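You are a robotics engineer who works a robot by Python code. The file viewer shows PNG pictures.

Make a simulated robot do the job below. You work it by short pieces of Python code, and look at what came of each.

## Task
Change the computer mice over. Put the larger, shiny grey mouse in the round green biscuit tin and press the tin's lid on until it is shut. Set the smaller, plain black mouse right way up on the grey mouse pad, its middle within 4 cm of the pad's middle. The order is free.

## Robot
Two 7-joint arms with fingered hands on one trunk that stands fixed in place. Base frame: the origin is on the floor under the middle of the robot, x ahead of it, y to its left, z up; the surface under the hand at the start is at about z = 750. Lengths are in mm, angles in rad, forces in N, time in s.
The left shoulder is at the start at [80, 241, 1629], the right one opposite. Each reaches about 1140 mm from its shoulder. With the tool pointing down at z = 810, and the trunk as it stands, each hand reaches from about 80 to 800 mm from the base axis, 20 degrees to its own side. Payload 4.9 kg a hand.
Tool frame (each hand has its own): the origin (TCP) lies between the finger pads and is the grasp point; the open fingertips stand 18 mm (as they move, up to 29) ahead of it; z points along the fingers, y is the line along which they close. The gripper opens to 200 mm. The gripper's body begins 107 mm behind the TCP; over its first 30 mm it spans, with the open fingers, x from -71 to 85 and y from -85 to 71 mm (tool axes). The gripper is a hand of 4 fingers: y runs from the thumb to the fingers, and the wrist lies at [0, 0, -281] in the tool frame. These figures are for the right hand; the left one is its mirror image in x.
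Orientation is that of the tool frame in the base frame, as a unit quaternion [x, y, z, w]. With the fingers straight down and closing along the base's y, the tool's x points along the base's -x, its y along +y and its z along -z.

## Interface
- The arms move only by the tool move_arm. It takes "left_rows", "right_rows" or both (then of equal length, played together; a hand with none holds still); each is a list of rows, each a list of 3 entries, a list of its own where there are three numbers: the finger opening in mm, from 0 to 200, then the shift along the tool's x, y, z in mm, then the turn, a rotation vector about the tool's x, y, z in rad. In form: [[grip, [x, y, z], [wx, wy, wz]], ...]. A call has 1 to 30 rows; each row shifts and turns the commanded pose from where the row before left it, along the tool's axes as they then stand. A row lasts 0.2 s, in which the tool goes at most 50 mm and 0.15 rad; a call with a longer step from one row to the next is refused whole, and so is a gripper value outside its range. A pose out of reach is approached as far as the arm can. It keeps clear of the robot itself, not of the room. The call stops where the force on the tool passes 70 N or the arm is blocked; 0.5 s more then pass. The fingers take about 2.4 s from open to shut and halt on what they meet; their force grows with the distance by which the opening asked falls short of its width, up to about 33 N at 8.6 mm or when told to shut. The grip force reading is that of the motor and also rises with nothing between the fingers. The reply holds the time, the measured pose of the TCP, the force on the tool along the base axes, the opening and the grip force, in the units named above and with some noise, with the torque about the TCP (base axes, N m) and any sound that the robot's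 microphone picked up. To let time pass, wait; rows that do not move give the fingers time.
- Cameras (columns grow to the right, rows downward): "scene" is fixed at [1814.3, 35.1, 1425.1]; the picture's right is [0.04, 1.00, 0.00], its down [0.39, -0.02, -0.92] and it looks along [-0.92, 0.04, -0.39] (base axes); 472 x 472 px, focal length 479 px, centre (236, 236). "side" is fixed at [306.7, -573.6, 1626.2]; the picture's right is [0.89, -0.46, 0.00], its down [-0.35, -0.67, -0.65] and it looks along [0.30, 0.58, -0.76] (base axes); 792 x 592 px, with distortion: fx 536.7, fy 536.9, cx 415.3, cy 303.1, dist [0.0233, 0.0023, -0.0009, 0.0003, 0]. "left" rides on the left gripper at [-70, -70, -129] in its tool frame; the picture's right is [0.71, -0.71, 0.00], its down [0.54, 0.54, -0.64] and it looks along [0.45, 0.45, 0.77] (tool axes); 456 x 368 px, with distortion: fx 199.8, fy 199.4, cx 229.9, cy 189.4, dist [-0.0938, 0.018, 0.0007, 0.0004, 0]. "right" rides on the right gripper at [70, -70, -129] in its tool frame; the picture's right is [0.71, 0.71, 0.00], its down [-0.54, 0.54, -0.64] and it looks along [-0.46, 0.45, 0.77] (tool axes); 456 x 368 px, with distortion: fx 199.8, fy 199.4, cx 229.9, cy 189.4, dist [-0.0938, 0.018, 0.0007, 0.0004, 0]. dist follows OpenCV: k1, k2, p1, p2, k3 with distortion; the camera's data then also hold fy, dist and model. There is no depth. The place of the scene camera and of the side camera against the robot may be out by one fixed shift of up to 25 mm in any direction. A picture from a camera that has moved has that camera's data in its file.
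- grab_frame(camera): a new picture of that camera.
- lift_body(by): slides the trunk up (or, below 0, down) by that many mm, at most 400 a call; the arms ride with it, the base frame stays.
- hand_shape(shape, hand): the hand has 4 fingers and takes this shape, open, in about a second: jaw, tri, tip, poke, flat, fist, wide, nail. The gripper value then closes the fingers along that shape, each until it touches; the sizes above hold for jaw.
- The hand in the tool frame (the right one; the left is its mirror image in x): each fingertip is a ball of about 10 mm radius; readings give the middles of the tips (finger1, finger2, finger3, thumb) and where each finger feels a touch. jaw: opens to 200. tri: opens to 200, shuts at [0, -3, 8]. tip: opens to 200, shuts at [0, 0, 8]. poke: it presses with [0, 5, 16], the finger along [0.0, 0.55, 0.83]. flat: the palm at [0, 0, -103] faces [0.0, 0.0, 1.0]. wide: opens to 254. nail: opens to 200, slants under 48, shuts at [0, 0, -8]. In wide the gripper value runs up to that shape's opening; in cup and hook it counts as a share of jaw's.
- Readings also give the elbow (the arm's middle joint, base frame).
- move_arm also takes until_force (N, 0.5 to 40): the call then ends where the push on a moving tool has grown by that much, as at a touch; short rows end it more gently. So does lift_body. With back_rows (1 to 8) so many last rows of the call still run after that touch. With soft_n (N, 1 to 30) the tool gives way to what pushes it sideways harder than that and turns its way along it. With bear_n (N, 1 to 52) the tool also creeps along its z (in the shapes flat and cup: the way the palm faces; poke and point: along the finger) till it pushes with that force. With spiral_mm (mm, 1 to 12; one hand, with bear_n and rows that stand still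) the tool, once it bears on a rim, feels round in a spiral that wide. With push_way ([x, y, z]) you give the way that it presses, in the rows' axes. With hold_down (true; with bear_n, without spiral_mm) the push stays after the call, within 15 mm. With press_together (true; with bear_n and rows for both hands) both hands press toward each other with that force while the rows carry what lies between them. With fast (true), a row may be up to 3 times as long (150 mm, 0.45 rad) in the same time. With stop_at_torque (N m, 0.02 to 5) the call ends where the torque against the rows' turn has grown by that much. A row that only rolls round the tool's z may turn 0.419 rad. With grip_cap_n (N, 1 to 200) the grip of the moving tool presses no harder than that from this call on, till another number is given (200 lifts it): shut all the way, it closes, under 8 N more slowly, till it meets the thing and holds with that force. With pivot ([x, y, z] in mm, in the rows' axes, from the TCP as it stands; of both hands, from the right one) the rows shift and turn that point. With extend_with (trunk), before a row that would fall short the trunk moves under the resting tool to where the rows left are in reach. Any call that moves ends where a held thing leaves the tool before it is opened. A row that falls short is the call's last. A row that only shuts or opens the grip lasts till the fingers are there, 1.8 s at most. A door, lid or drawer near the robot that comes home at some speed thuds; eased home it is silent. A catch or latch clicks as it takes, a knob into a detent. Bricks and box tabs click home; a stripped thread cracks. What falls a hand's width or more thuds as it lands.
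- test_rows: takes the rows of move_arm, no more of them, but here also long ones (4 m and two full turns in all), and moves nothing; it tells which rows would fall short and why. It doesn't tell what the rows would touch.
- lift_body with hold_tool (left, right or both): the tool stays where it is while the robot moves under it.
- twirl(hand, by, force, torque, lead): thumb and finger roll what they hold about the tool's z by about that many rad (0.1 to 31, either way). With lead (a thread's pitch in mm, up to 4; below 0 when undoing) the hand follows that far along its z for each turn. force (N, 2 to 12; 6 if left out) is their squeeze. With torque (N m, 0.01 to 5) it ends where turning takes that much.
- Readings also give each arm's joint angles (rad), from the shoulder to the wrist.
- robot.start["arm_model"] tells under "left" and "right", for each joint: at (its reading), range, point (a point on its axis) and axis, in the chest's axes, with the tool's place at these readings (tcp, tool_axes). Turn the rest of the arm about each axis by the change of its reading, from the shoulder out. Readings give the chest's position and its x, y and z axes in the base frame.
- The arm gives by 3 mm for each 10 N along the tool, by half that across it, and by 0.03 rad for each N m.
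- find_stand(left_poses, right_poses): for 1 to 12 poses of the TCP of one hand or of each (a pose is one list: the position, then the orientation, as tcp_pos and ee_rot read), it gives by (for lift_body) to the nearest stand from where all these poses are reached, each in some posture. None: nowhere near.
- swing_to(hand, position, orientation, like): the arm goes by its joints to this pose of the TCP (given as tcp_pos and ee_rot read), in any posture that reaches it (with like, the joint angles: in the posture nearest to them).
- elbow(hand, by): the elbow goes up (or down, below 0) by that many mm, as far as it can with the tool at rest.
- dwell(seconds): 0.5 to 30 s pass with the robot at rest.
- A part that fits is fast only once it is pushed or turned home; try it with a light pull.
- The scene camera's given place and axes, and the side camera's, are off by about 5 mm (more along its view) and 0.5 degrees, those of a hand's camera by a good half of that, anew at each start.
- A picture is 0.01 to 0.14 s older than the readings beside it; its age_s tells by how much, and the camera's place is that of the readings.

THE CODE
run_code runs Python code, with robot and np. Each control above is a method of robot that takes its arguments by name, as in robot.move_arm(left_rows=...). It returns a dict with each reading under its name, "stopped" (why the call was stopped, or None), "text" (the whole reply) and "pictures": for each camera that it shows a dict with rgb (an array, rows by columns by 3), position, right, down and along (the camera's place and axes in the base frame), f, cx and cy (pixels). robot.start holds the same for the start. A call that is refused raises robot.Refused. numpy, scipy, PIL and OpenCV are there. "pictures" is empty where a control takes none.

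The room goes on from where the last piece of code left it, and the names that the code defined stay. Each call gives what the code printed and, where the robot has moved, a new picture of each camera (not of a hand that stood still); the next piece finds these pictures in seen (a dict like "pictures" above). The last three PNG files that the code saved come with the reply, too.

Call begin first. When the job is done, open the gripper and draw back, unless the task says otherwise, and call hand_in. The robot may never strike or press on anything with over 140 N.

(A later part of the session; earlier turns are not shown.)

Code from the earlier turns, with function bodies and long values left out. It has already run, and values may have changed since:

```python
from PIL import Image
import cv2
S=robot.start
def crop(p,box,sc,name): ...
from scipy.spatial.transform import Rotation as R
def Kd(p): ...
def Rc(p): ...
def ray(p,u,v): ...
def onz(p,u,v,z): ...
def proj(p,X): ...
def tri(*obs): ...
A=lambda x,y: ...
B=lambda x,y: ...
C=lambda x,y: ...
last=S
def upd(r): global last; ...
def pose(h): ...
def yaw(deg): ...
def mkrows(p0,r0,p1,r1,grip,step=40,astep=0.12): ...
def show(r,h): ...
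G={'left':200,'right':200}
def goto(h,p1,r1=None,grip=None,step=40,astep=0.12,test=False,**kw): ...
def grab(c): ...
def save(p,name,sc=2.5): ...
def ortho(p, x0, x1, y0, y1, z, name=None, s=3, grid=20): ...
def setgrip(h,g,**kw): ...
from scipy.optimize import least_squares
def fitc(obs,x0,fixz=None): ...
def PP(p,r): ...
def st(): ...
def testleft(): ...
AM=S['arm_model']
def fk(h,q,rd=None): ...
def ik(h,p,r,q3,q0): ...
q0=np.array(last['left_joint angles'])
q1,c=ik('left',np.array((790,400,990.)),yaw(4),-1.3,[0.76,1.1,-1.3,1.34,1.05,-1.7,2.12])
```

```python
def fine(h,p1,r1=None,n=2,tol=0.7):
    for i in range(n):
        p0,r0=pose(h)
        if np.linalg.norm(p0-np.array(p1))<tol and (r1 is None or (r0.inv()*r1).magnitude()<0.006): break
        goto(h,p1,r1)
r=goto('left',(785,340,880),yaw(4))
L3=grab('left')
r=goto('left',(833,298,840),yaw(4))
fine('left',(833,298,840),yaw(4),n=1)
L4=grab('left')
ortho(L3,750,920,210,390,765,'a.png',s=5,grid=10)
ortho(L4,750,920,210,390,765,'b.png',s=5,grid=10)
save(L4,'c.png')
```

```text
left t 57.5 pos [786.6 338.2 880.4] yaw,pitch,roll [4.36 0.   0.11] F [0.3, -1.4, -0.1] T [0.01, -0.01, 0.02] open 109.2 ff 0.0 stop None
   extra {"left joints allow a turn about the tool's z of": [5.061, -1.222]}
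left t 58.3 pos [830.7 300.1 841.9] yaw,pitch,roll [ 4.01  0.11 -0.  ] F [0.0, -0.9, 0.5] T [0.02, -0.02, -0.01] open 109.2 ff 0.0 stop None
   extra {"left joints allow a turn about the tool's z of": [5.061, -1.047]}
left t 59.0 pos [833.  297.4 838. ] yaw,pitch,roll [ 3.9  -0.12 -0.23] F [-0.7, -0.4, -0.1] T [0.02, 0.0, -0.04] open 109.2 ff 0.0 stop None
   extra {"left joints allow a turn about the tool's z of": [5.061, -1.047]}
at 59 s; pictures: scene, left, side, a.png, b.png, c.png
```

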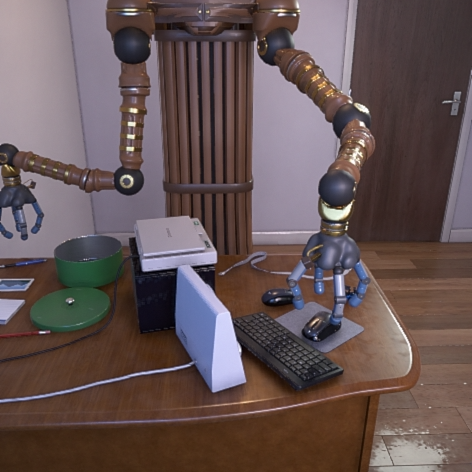

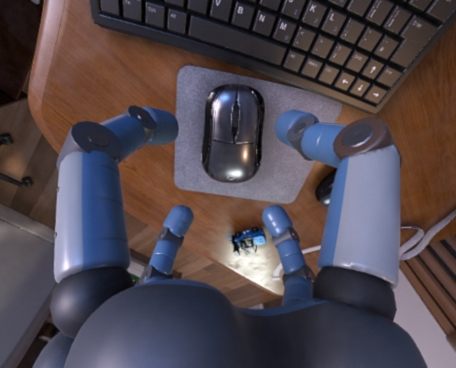

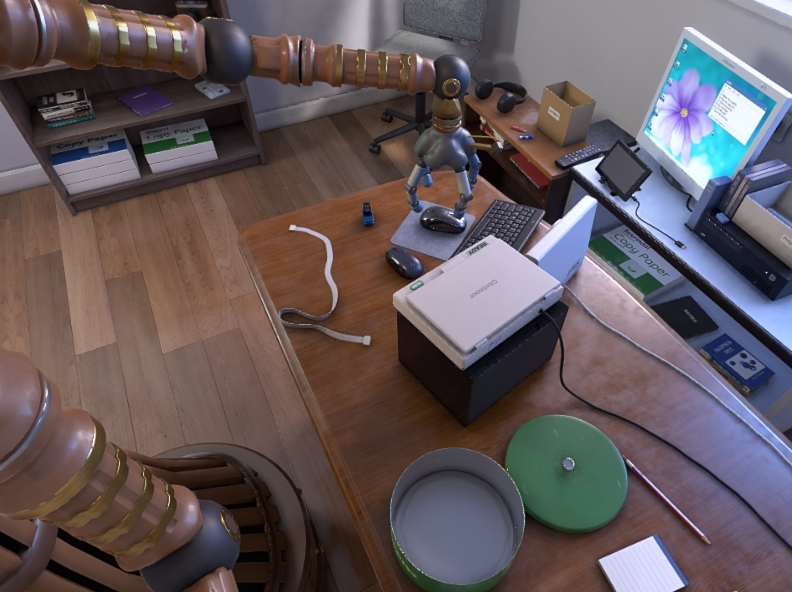

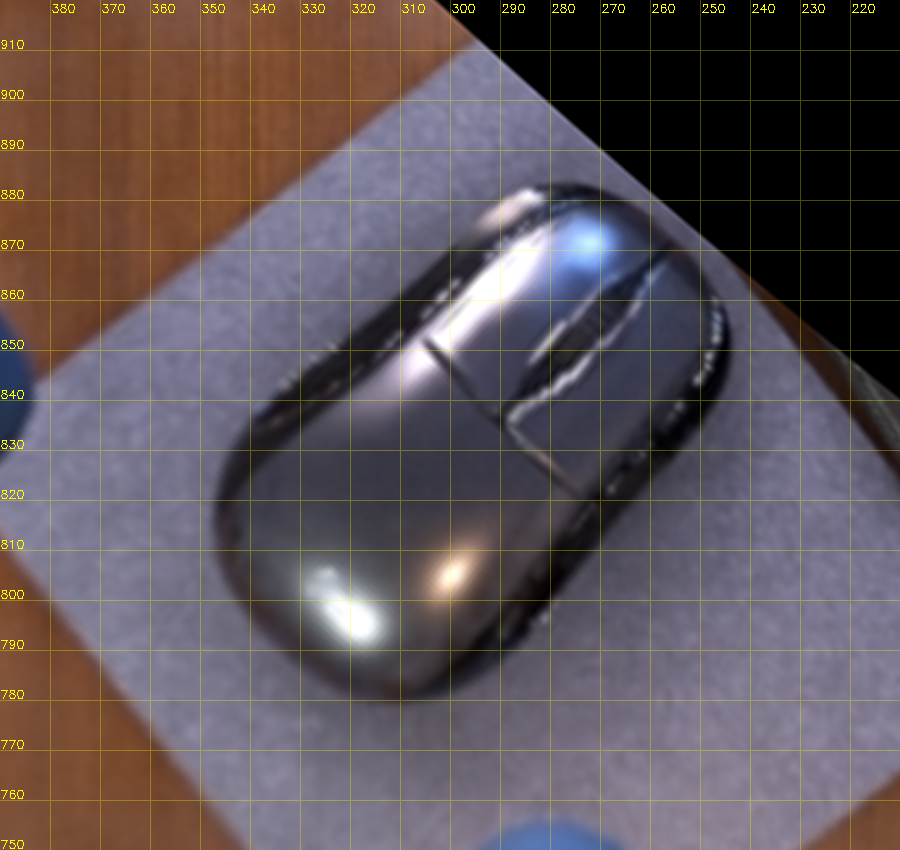

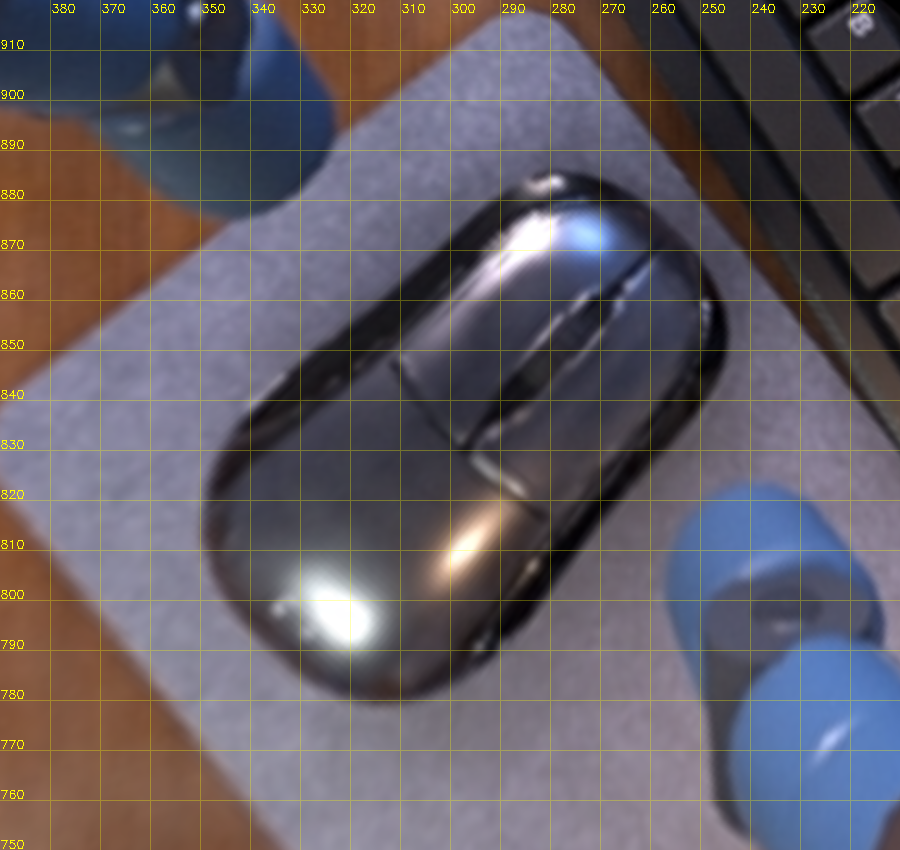

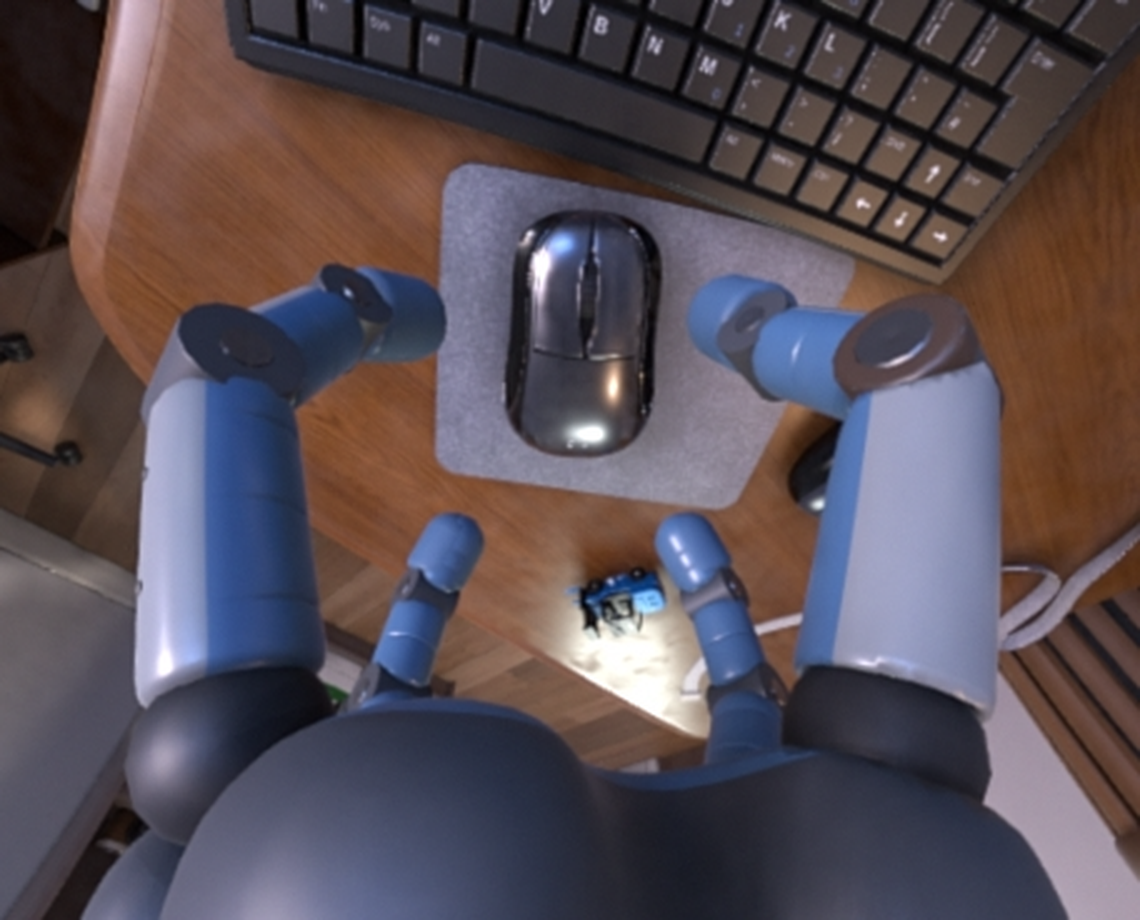

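```python
def tipsW(h,rd=None):
    rd=rd or last
    return np.array(rd[h+'_tcp_pos'])+R.from_quat(rd[h+'_ee_rot']).apply(np.array(rd[h+'_fingertips']))
def overlay_tips(p,T,box,sc,name,rad=10):
    im=Image.fromarray(p['rgb']).crop(box); im=np.array(im.resize((im.width*sc,im.height*sc),Image.LANCZOS))
    for t in T:
        d=t-p['position']; D=np.linalg.norm(d); d=d/D
        a=np.cross(d,[0,0,1.]);a/=np.linalg.norm(a);b=np.cross(d,a)
        th=np.linspace(0,2*np.pi,40)
        uv=proj(p,t+rad*(np.outer(np.cos(th),a)+np.outer(np.sin(th),b)))
        for u,v in uv: cv2.circle(im,(int((u+.5-box[0])*sc),int((v+.5-box[1])*sc)),1,(255,255,0),-1)
    if name: Image.fromarray(im).save(name)
    return im
overlay_tips(L4,tipsW('left'),(130,70,330,260),5,'a.png')
o3=proj(L3,[836.5,288.5,765])[0];o4=proj(L4,[831,297.5,765])[0]
print(tri((L3,*o3),(L4,*o4)))
tp,tr=pose('left');print(tr.inv().apply(L4['position']-tp),tr.inv().apply(L4['along']))
```

```text
(array([840.08, 288.13, 791.2 ]), [1.537297546215242, 1.5372975462148675])
[ -71.47  -68.72 -127.99] [0.45 0.46 0.77]
at 59 s; pictures: a.png
```

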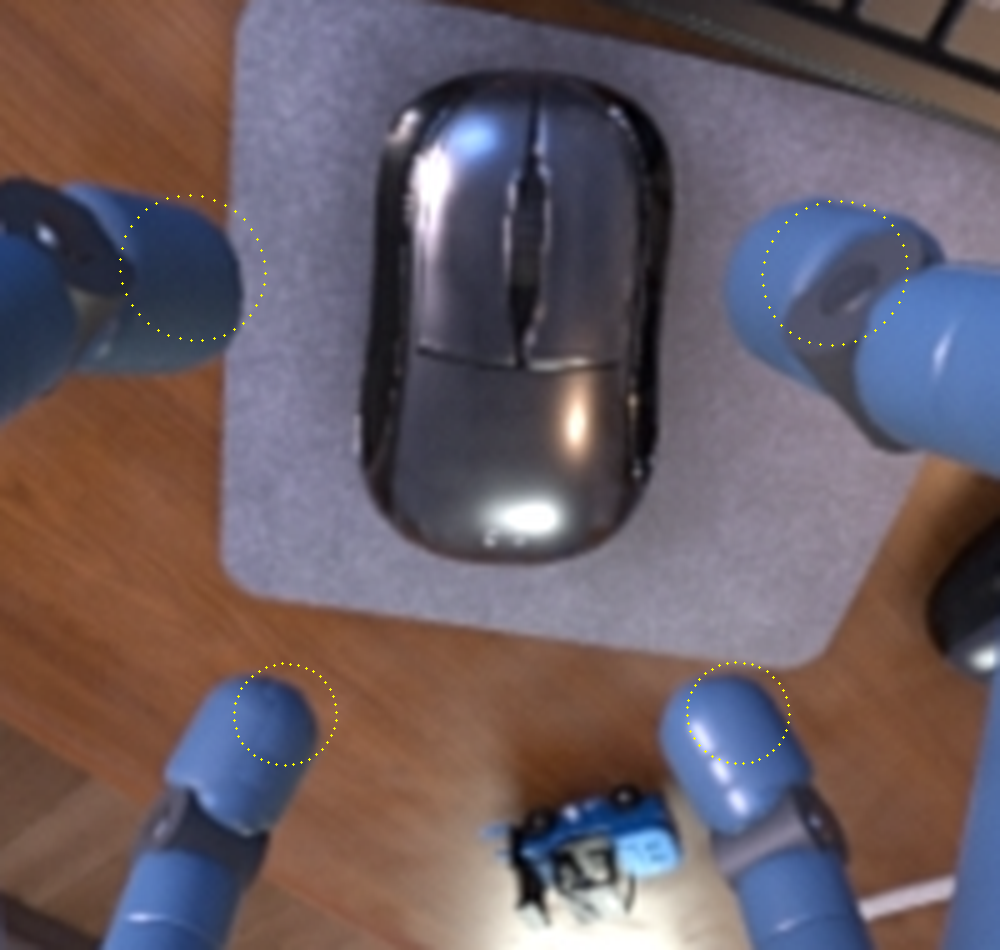

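```python
CAL={'left':np.zeros(6),'right':np.zeros(6)}
def corr(p,c):
    if isinstance(c,str): c=CAL[c]
    q=dict(p); M=Rc(p)  # rows: cam axes in base
    q['position']=np.array(p['position'])+M.T@c[:3]
    M2=(M.T@R.from_rotvec(c[3:]).as_matrix()).T
    q['right'],q['down'],q['along']=M2
    return q
def calib(data):
    def res(c):
        out=[c[:3]/2.5,c[3:]/0.005]
        for p,T,uv in data: out.append(((proj(corr(p,c),T)-uv)/0.5).ravel())
        return np.concatenate(out)
    s=least_squares(res,np.zeros(6),x_scale=[1,1,1,.002,.002,.002]); return s.x,s.fun
T4=tipsW('left'); print(proj(L4,T4))
uv=np.array([(168,283),(263,729),(714,729),(802,280)])/5+np.array([130,70])-.5
c,f=calib([(L4,T4,uv)]);print(c[:3],np.degrees(c[3:]),f[6:]*.5)
CAL['left']=c
overlay_tips(corr(L4,'left'),T4,(130,70,330,260),5,'a.png')
ortho(corr(L4,'left'),750,920,210,390,765,'b.png',s=5,grid=10)
print(tri((corr(L3,'left'),*o3),(corr(L4,'left'),*o4)))
```

```text
[[168.28 123.37]
 [186.69 212.35]
 [277.07 212.1 ]
 [296.28 124.34]]
[ 3.78 -0.45  0.28] [0.53 0.17 0.11] [-0.79 -0.1   0.13 -0.53  0.52 -0.93  0.4   1.13]
(array([838.85, 283.28, 790.89]), [1.5928872790054536, 1.5928872790054935])
at 59 s; pictures: a.png, b.png
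```

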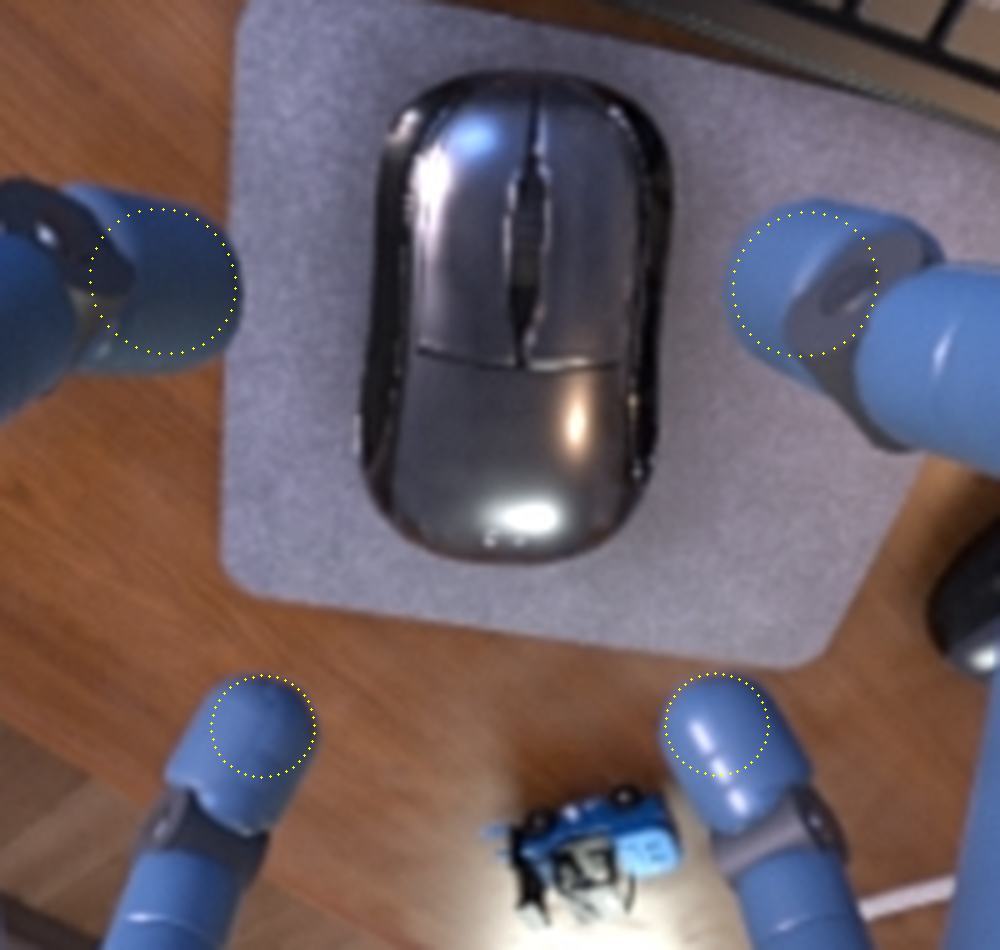

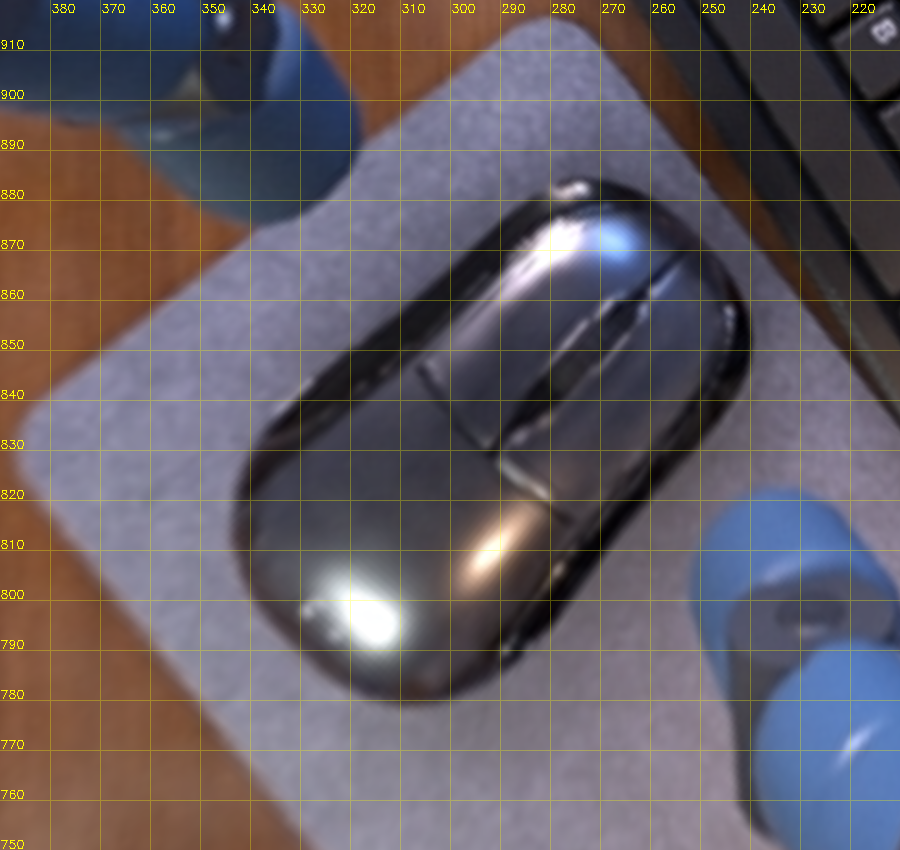

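```python
def settle(h,t=0.5):
    r=upd(robot.dwell(seconds=t)); show(r,h); return r
def gl(c): return corr(grab(c),c)
r=goto('left',(831.5,291,805),yaw(2),step=20); settle('left')
L5=gl('left')
ortho(L5,750,920,210,390,765,'a.png',s=5,grid=10)
print(tipsW('left'))
```

```text
left t 59.9 pos [831.2 291.5 804.1] yaw,pitch,roll [ 2.06 -0.23 -0.11] F [0.4, 1.2, 1.4] T [-0.05, -0.04, 0.01] open 109.2 ff 0.1 stop None
   extra {"left joints allow a turn about the tool's z of": [5.061, -1.047]}
left t 60.4 pos [831.2 291.1 804.3] yaw,pitch,roll [ 2.06 -0.   -0.11] F [0.3, 0.6, -0.8] T [-0.02, 0.02, -0.01] open 109.2 ff 0.0 stop None
   extra {'left_mean force': [0.18, 0.02, 0.13], 'right_mean force': [0.18, -0.08, -0.3]}
[[895.86 293.41 795.9 ]
 [828.92 354.44 796.27]
 [767.84 288.9  795.9 ]
 [833.3  227.32 795.63]]
at 60 s; pictures: scene, left, side, a.png
```

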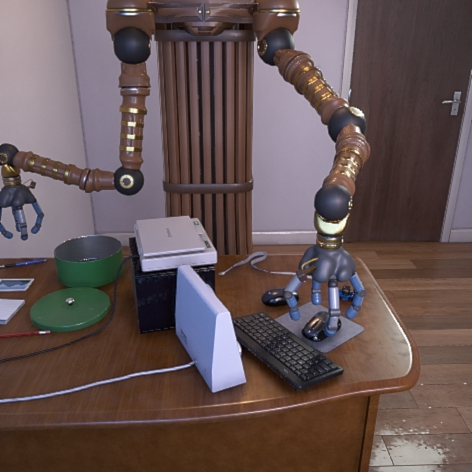

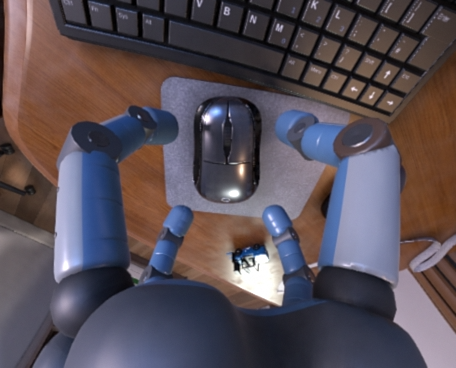

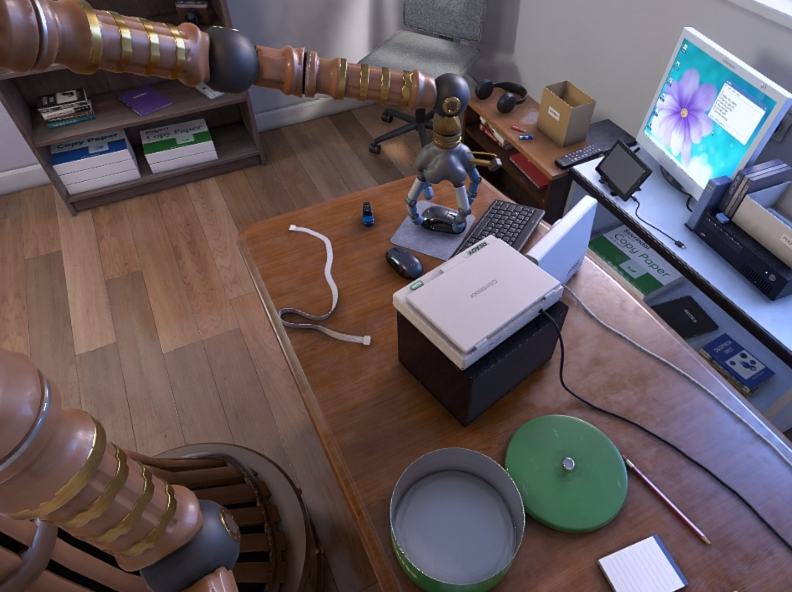

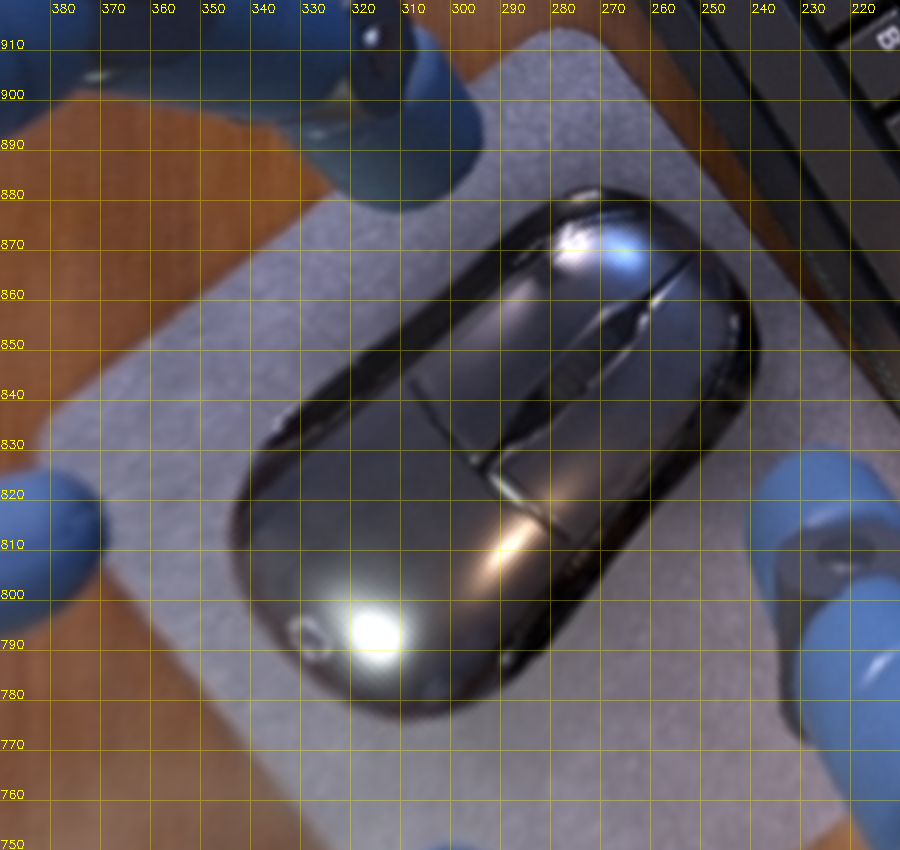

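```python
r=goto('left',(831,290.5,782),yaw(2),step=12,until_force=3)
if not r['stopped']:
    r=goto('left',(831,290.5,766),yaw(2),step=2,until_force=2.5)
print(r['text'][:900])
```

```text
left t 61.7 pos [832.5 289.6 782.8] yaw,pitch,roll [ 2.06 -0.   -0.23] F [0.2, -0.4, 0.1] T [-0.02, 0.01, -0.04] open 109.2 ff 0.0 stop None
   extra {"left joints allow a turn about the tool's z of": [4.887, -1.047]}
left t 63.7 pos [831.5 291.1 771.7] yaw,pitch,roll [ 1.95 -0.11  0.46] F [-0.2, -0.4, 1.3] T [0.01, -0.03, 0.01] open 109.4 ff 0.0 stop stopped in row 8 (left hand): the force on the tool changed by as much as was asked; the commanded pose now lies on the row's line, as far along as the tool got
   extra {'left_touch': [[-65.8, -5.4, 20.3], None, None, None], "left joints allow a turn about the tool's z of": [4.887, -1.047], 'stopped in row 8 (left hand)': "the force on the tool changed by as much as was asked; the commanded pose now lies on the row's line, as far along as the tool got"}
t: 63.7
left_tcp_pos: [831.5, 291.1, 771.7]
left_ee_rot: [-0.017, 1.0, 0.004, 0.001]
left_contact_force: [-0.2, -0.4, 1.3]
left_torque: [0.01, -0.03, 0.01]
left_opening: 109.4
left_finger_force: 0.0
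left_shape: jaw
left_fingertips: [[-64.7, 0.0, 8.4], [0.0, 63.4, 7.9], [64.5, -0.1, 8.0], [0.2, -63.8, 8.8]]
left_touch: [[-65.8, -5.4, 20.3], -, -, -]
left_joint angles: [0.501, 1.054, -1.424, 0.836, 1.08, -1.33, 1.965]
left_elbow: [441.9, 392.9, 1172.4]
right_tcp_pos: [171.0, -680.3, 759.1]
right_ee_rot: [0.499, 0.866, -0.002, -0.004]
right_contact_force: [0.3, 0.5, -0.4]
right_torque: [0.02, 0.02, -0.02]
right_opening: 60.0
right_finger_force: 0.1
right_shape: jaw
right_fingertips: [[38.6, 0.2, 7.8], [0.8, 38.5, 7.8], [-39.1, 0.3, 8.4], [0.0, -40.5, 7.7]]
right_joint angles: [-0.075, 0.188, 1.593, 1.904, -0.206, -1.894, -2.11]
right_elbow: [167.6, -276.5, 949.4]
left joints allow a turn ab
at 64 s; pictures: scene, left, side
```

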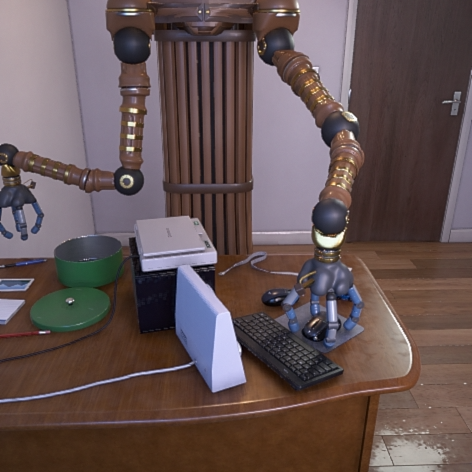

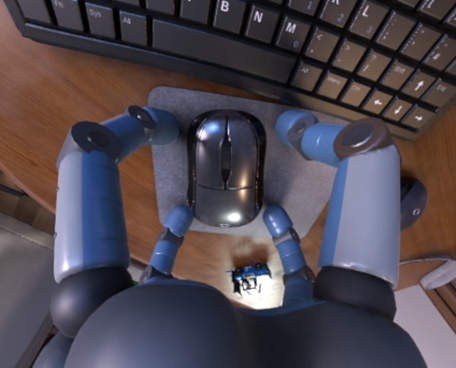

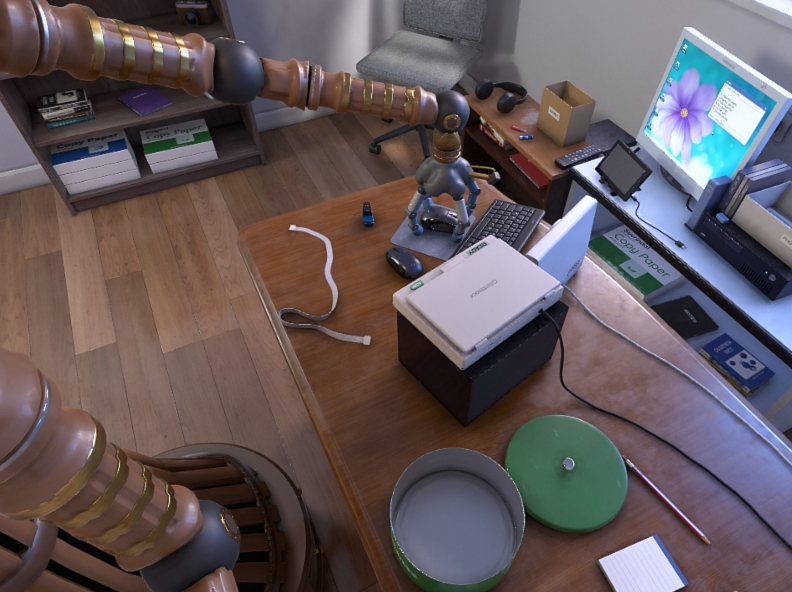

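```python
def rel(h,d,grip=None,n=1,**kw):
    # base-frame shift from the commanded pose
    if grip is None: grip=G[h]
    G[h]=grip
    _,r0=pose(h); v=r0.inv().apply(np.array(d,float)/n)
    r=upd(robot.move_arm(**{h+'_rows':[[grip,[float(x) for x in v],[0,0,0]]]*n},**kw)); show(r,h); return r
rel('left',(0,0,2.5))
r=setgrip('left',0,grip_cap_n=12); show(r,'left'); print(r['left_fingertips'])
r=settle('left'); print(r['left_fingertips'])
save(grab('left'),'a.png')
```

```text
left t 64.3 pos [832.  289.7 773.7] yaw,pitch,roll [ 1.95 -0.11  0.46] F [0.3, -0.4, 0.0] T [-0.02, 0.0, -0.01] open 109.8 ff 0.0 stop None
   extra {"left joints allow a turn about the tool's z of": [4.887, -1.047]}
left t 65.6 pos [832.  289.8 773.9] yaw,pitch,roll [1.95 0.01 0.46] F [-0.8, 0.6, 1.2] T [-0.04, -0.01, 0.01] open 87.6 ff 11.4 stop None
   extra {'left_mean force': [-0.17, 0.02, 0.15], 'left_touch': [[-47.0, -4.2, 11.8], [4.0, 49.0, 8.1], [46.2, 2.6, 9.8], [-4.0, -47.9, 11.2]], 'right_mean force': [-0.25, -0.04, 0.07], "left joints allow a turn about the tool's z of": [4.887, -1.047]}
[[-53.1, -0.4, 8.5], [-0.6, 55.8, 7.7], [54.0, 0.5, 7.6], [0.1, -53.8, 8.5]]
left t 66.1 pos [832.3 289.4 775.5] yaw,pitch,roll [ 2.06 -0.34  0.24] F [-1.4, -0.7, 4.4] T [-0.17, -0.15, -0.05] open 85.1 ff 11.5 stop None
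   extra {'left_mean force': [-0.79, 0.16, 3.2], 'left_touch': [[-44.9, -1.8, 13.5], [1.4, 47.5, 8.1], [43.6, 0.0, 8.4], [-2.6, -46.9, 11.8]], 'right_mean force': [-0.35, 0.18, 0.25]}
[[-48.4, 1.8, 7.3], [-1.9, 52.9, 8.0], [51.0, -2.3, 7.0], [0.6, -49.7, 7.2]]
at 66 s; pictures: scene, left, side, a.png
```

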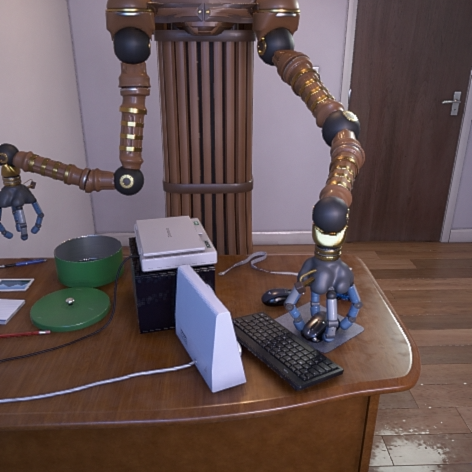

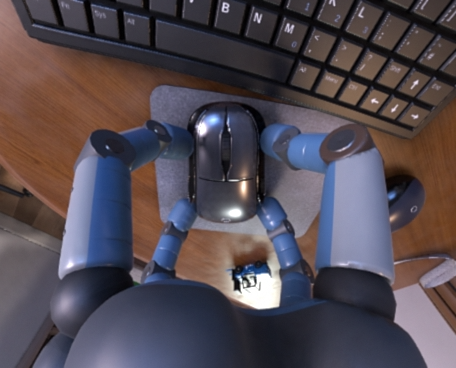

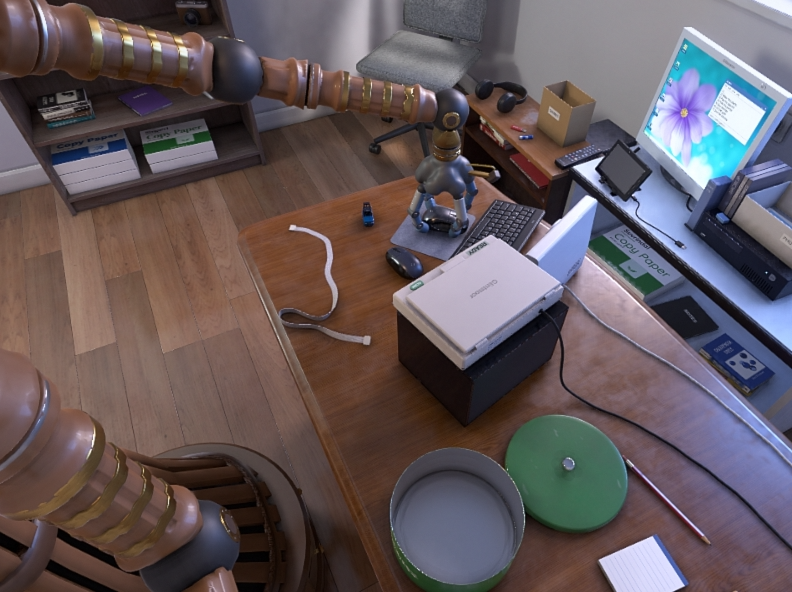

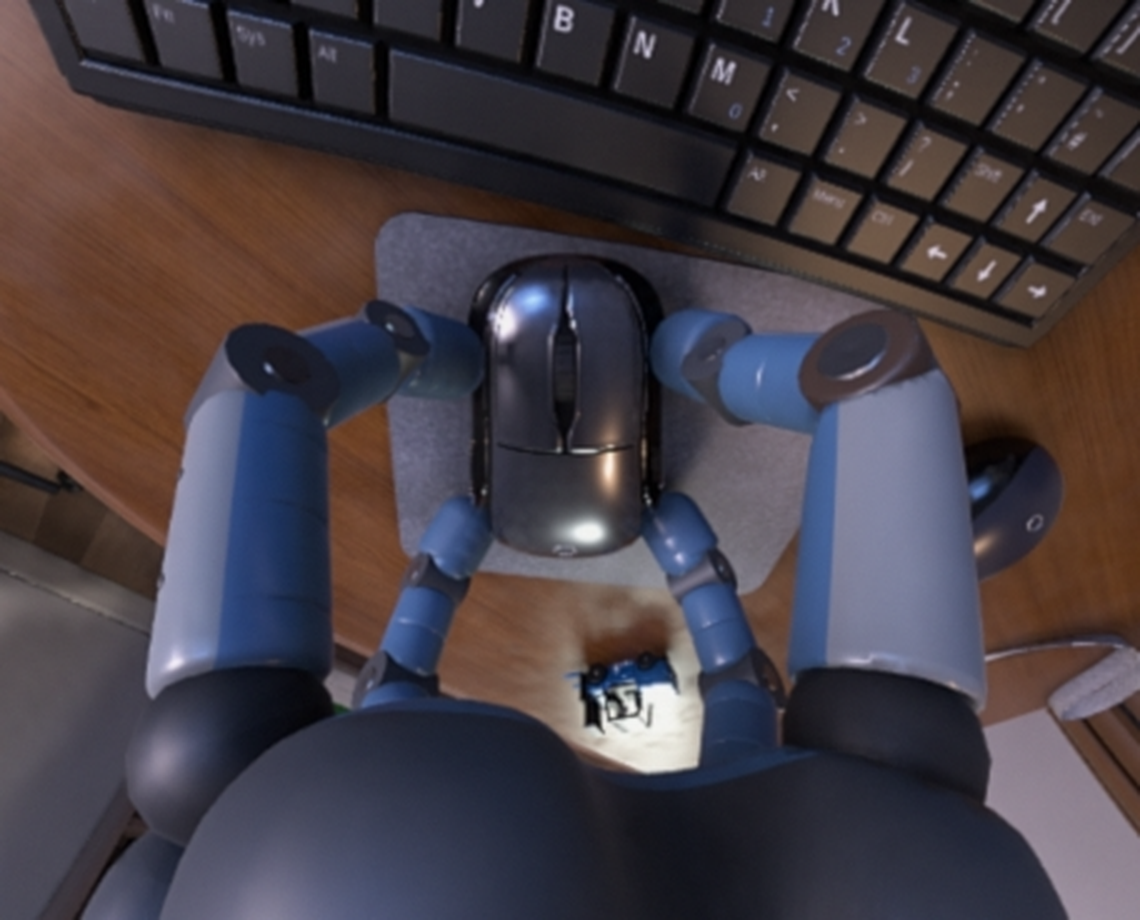

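```python
r=rel('left',(0,0,12),n=4); print(r['left_fingertips'])
a=grab('left')
r=settle('left',2); print(r['left_fingertips'])
b=grab('left')
def side_by_side(ps,box,sc,name):
    Image.fromarray(np.hstack([np.array(Image.fromarray(p['rgb']).crop(box).resize((int((box[2]-box[0])*sc),int((box[3]-box[1])*sc)),Image.LANCZOS)) for p in ps])).save(name)
side_by_side([a,b],(140,70,320,260),3.5,'a.png')
crop(grab('scene'),(270,260,380,370),7,'b.png')
crop(grab('side'),(380,160,500,270),7,'c.png')
```

```text
left t 67.4 pos [831.  289.8 787.5] yaw,pitch,roll [2.06 0.01 0.46] F [0.0, -0.8, -1.1] T [0.04, 0.01, 0.01] open 84.5 ff 11.7 stop None
   extra {'left_touch': [[-46.1, -3.7, 16.4], [1.3, 46.4, 7.8], [43.7, 0.2, 8.2], [-3.1, -45.0, 12.1]], "left joints allow a turn about the tool's z of": [4.887, -1.047]}
[[-47.6, 1.0, 6.5], [-1.9, 53.6, 6.5], [50.1, -2.4, 6.7], [0.0, -49.6, 6.5]]
left t 69.4 pos [831.  289.9 787.4] yaw,pitch,roll [2.06 0.01 0.46] F [0.0, -0.8, -1.7] T [0.0, 0.01, -0.01] open 83.7 ff 11.8 stop None
   extra {'left_mean force': [-0.03, 0.08, -1.39], 'left_touch': [[-47.4, -5.3, 18.4], [1.9, 46.9, 7.8], [45.1, 0.5, 8.1], [-4.5, -46.8, 15.4]], 'right_mean force': [0.17, 0.07, 0.01]}
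[[-47.6, 1.0, 6.5], [-1.9, 53.6, 6.5], [50.5, -1.3, 8.3], [-0.4, -48.6, 7.0]]
at 69 s; pictures: scene, left, side, a.png, b.png, c.png
```

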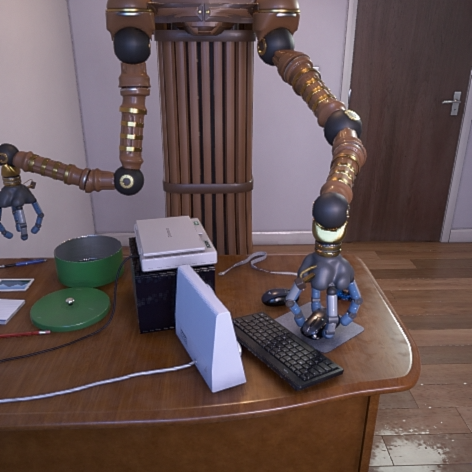

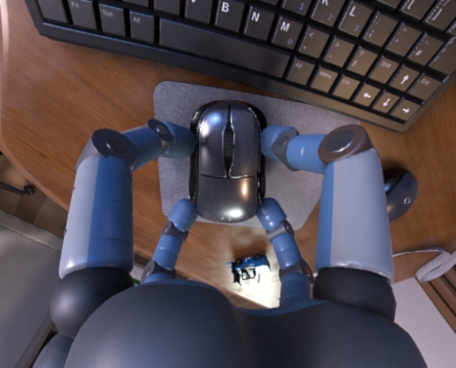

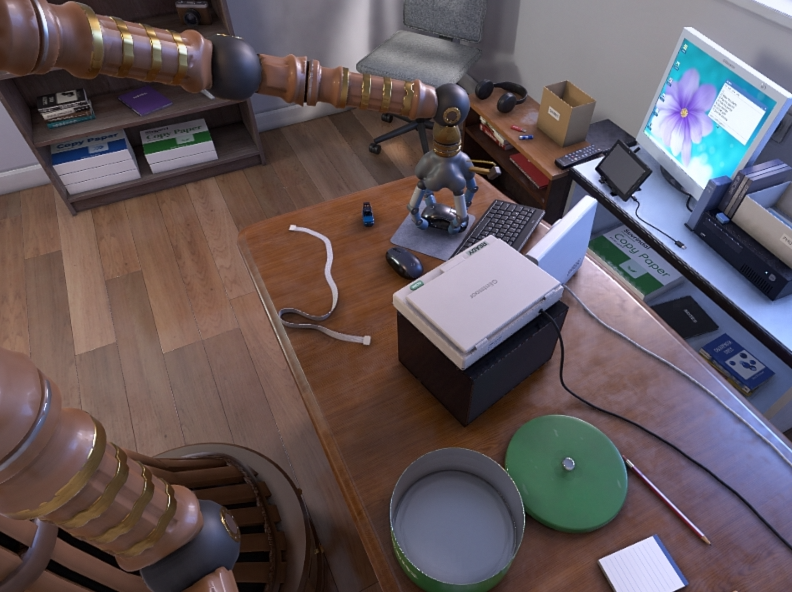

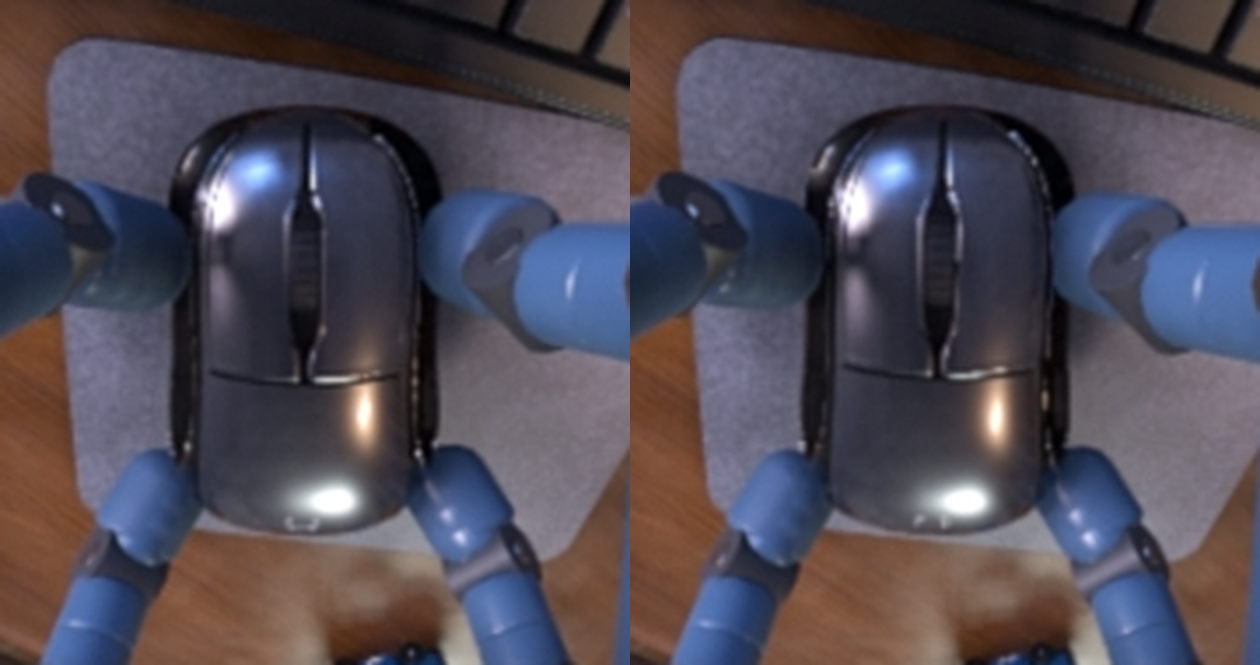

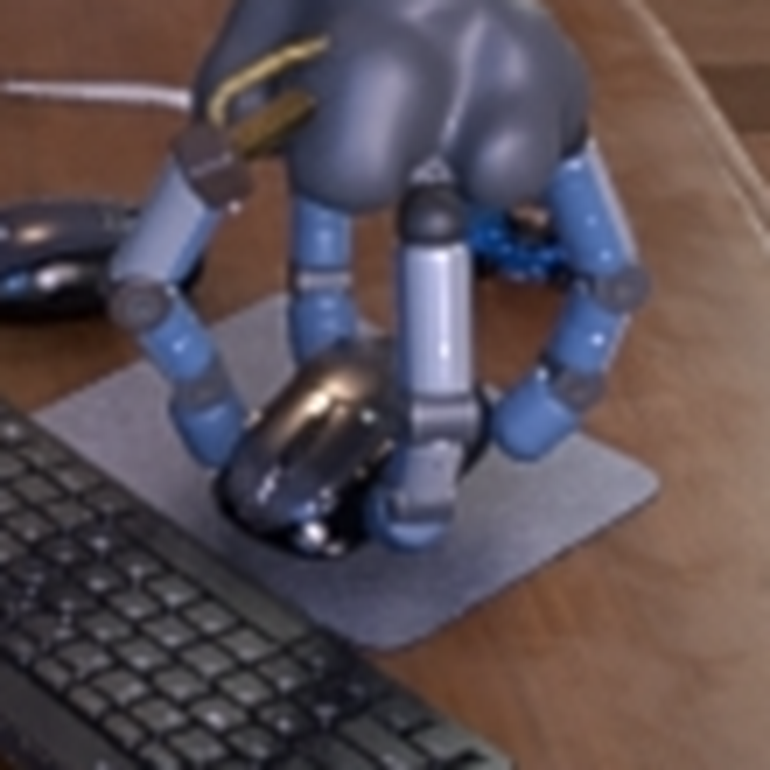

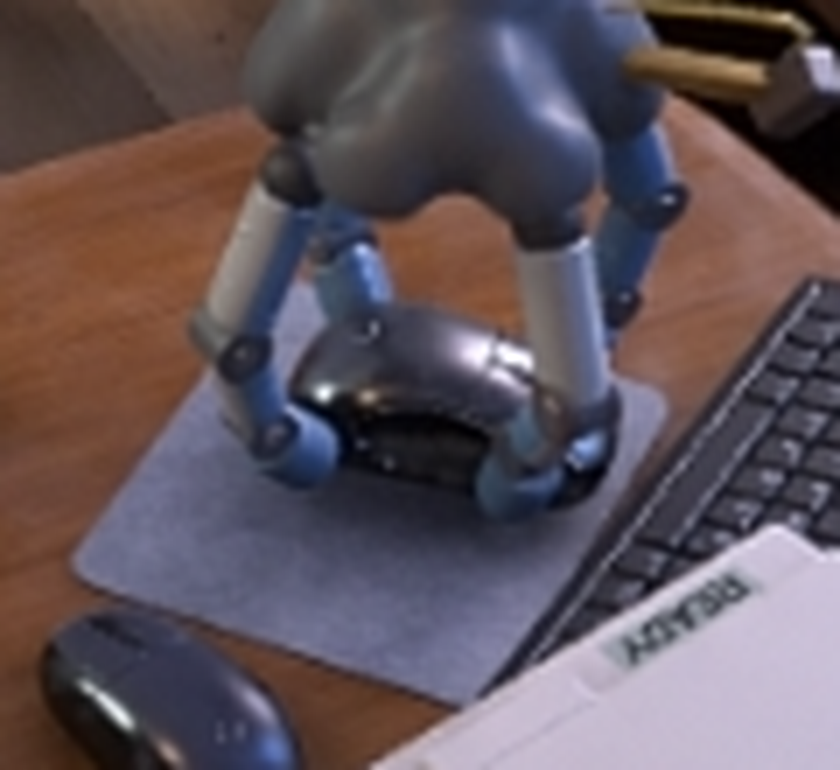

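```python
ps=[b]
for i in range(3):
    r=settle('left',4); print(r['left_fingertips']); ps.append(grab('left'))
side_by_side(ps,(170,85,290,245),3,'a.png')
```

```text
left t 73.4 pos [831.  289.9 787.4] yaw,pitch,roll [2.06 0.01 0.46] F [0.2, 0.2, -1.8] T [0.01, 0.01, 0.03] open 83.6 ff 11.4 stop None
   extra {'left_mean force': [0.09, -0.04, -1.24], 'left_touch': [[-45.6, -4.9, 17.0], [1.9, 47.3, 7.6], [44.8, 1.1, 8.0], [-4.6, -47.1, 14.9]], 'right_mean force': [0.01, -0.02, 0.09]}
[[-47.6, 1.0, 6.5], [-1.9, 53.6, 6.5], [50.5, -1.3, 8.3], [-0.4, -48.6, 7.0]]
left t 77.4 pos [831.  289.9 787.4] yaw,pitch,roll [2.06 0.01 0.46] F [-0.6, -0.1, -1.7] T [-0.01, -0.04, 0.01] open 83.6 ff 12.1 stop None
   extra {'left_mean force': [-0.03, 0.2, -1.09], 'left_touch': [[-46.2, -5.2, 18.5], [2.3, 47.7, 8.4], [45.1, 0.8, 7.4], [-4.1, -47.0, 15.1]], 'right_mean force': [0.12, -0.1, -0.14]}
[[-47.8, 1.3, 8.3], [-1.9, 53.6, 6.5], [50.5, -1.3, 8.3], [-0.4, -48.6, 7.0]]
left t 81.4 pos [831.  289.9 787.4] yaw,pitch,roll [2.06 0.01 0.46] F [-0.1, -0.4, -1.6] T [0.0, 0.0, -0.04] open 82.1 ff 11.7 stop None
   extra {'left_mean force': [0.01, -0.1, -1.22], 'left_touch': [[-45.7, -4.9, 17.6], [2.5, 47.1, 8.0], [44.7, 0.4, 8.0], [-4.0, -46.5, 14.9]], 'right_mean force': [-0.06, -0.04, -0.01]}
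[[-47.8, 1.3, 8.3], [-1.9, 53.6, 6.5], [50.5, -1.3, 8.3], [-0.4, -48.6, 7.0]]
at 81 s; pictures: scene, side, a.png
```

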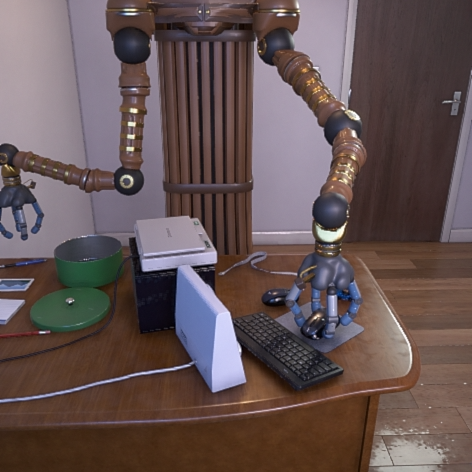

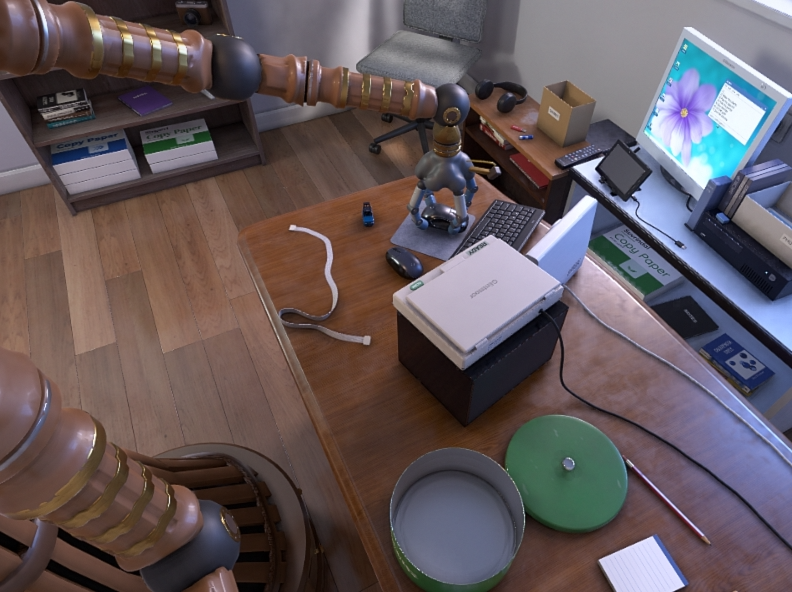

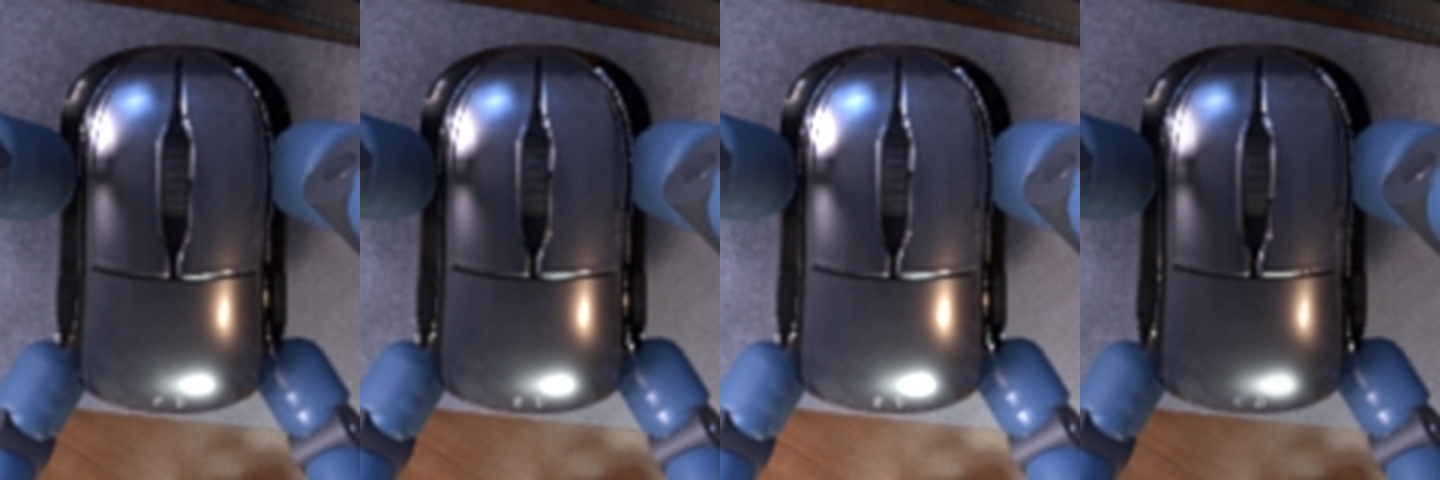

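```python
rows=[[0,[0,0,-15],[0,0,0]],[0,[0,0,15],[0,0,0]]]*2
r=upd(robot.move_arm(left_rows=rows));show(r,'left')
p1=grab('left')
def smooth(h,p1,r1=None,vmax=30,grip=None,**kw):
    p0,r0=pose(h); r1=r0 if r1 is None else r1
    grip=G[h] if grip is None else grip; G[h]=grip
    d=np.array(p1,float)-p0; rv=(r0.inv()*r1).as_rotvec()
    n=int(max(3,np.ceil(np.linalg.norm(d)*1.57/vmax),np.ceil(np.linalg.norm(rv)*1.57/0.1)))
    n=min(n,30)
    s=(1-np.cos(np.linspace(0,np.pi,n+1)))/2
    rows=[]
    for i in range(n):
        ri=r0*R.from_rotvec(rv*s[i]); ds=s[i+1]-s[i]
        rows.append([float(grip),[float(x) for x in ri.inv().apply(d*ds)],[float(x) for x in rv*ds]])
    r=upd(robot.move_arm(**{h+'_rows':rows},**kw)); show(r,h); return r
if r['left_opening']>80 and not r['stopped']:
    r=smooth('left',(815,290,850),yaw(2),vmax=15)
p2=grab('left')
side_by_side([ps[-1],p1,p2],(170,85,290,245),3,'a.png')
```

```text
left t 82.8 pos [831.9 290.9 784.3] yaw,pitch,roll [2.06 0.01 0.46] F [0.3, 0.3, -1.2] T [-0.01, 0.02, 0.0] open 82.1 ff 12.3 stop None
   extra {'left_touch': [[-47.3, -5.6, 18.4], [2.5, 47.4, 7.8], [44.9, 0.5, 8.5], [-3.7, -47.1, 14.9]], "left joints allow a turn about the tool's z of": [4.887, -1.047]}
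left t 84.6 pos [813.9 289.6 851.6] yaw,pitch,roll [ 2.06 -0.23 -0.11] F [0.4, -0.6, -0.9] T [-0.01, 0.01, 0.0] open 82.1 ff 12.0 stop None
   extra {'left_touch': [[-45.9, -4.8, 18.0], [2.1, 47.1, 8.1], [44.4, 0.8, 8.8], [-4.2, -47.4, 14.7]], "left joints allow a turn about the tool's z of": [5.061, -1.047]}
at 85 s; pictures: scene, left, side, a.png
```

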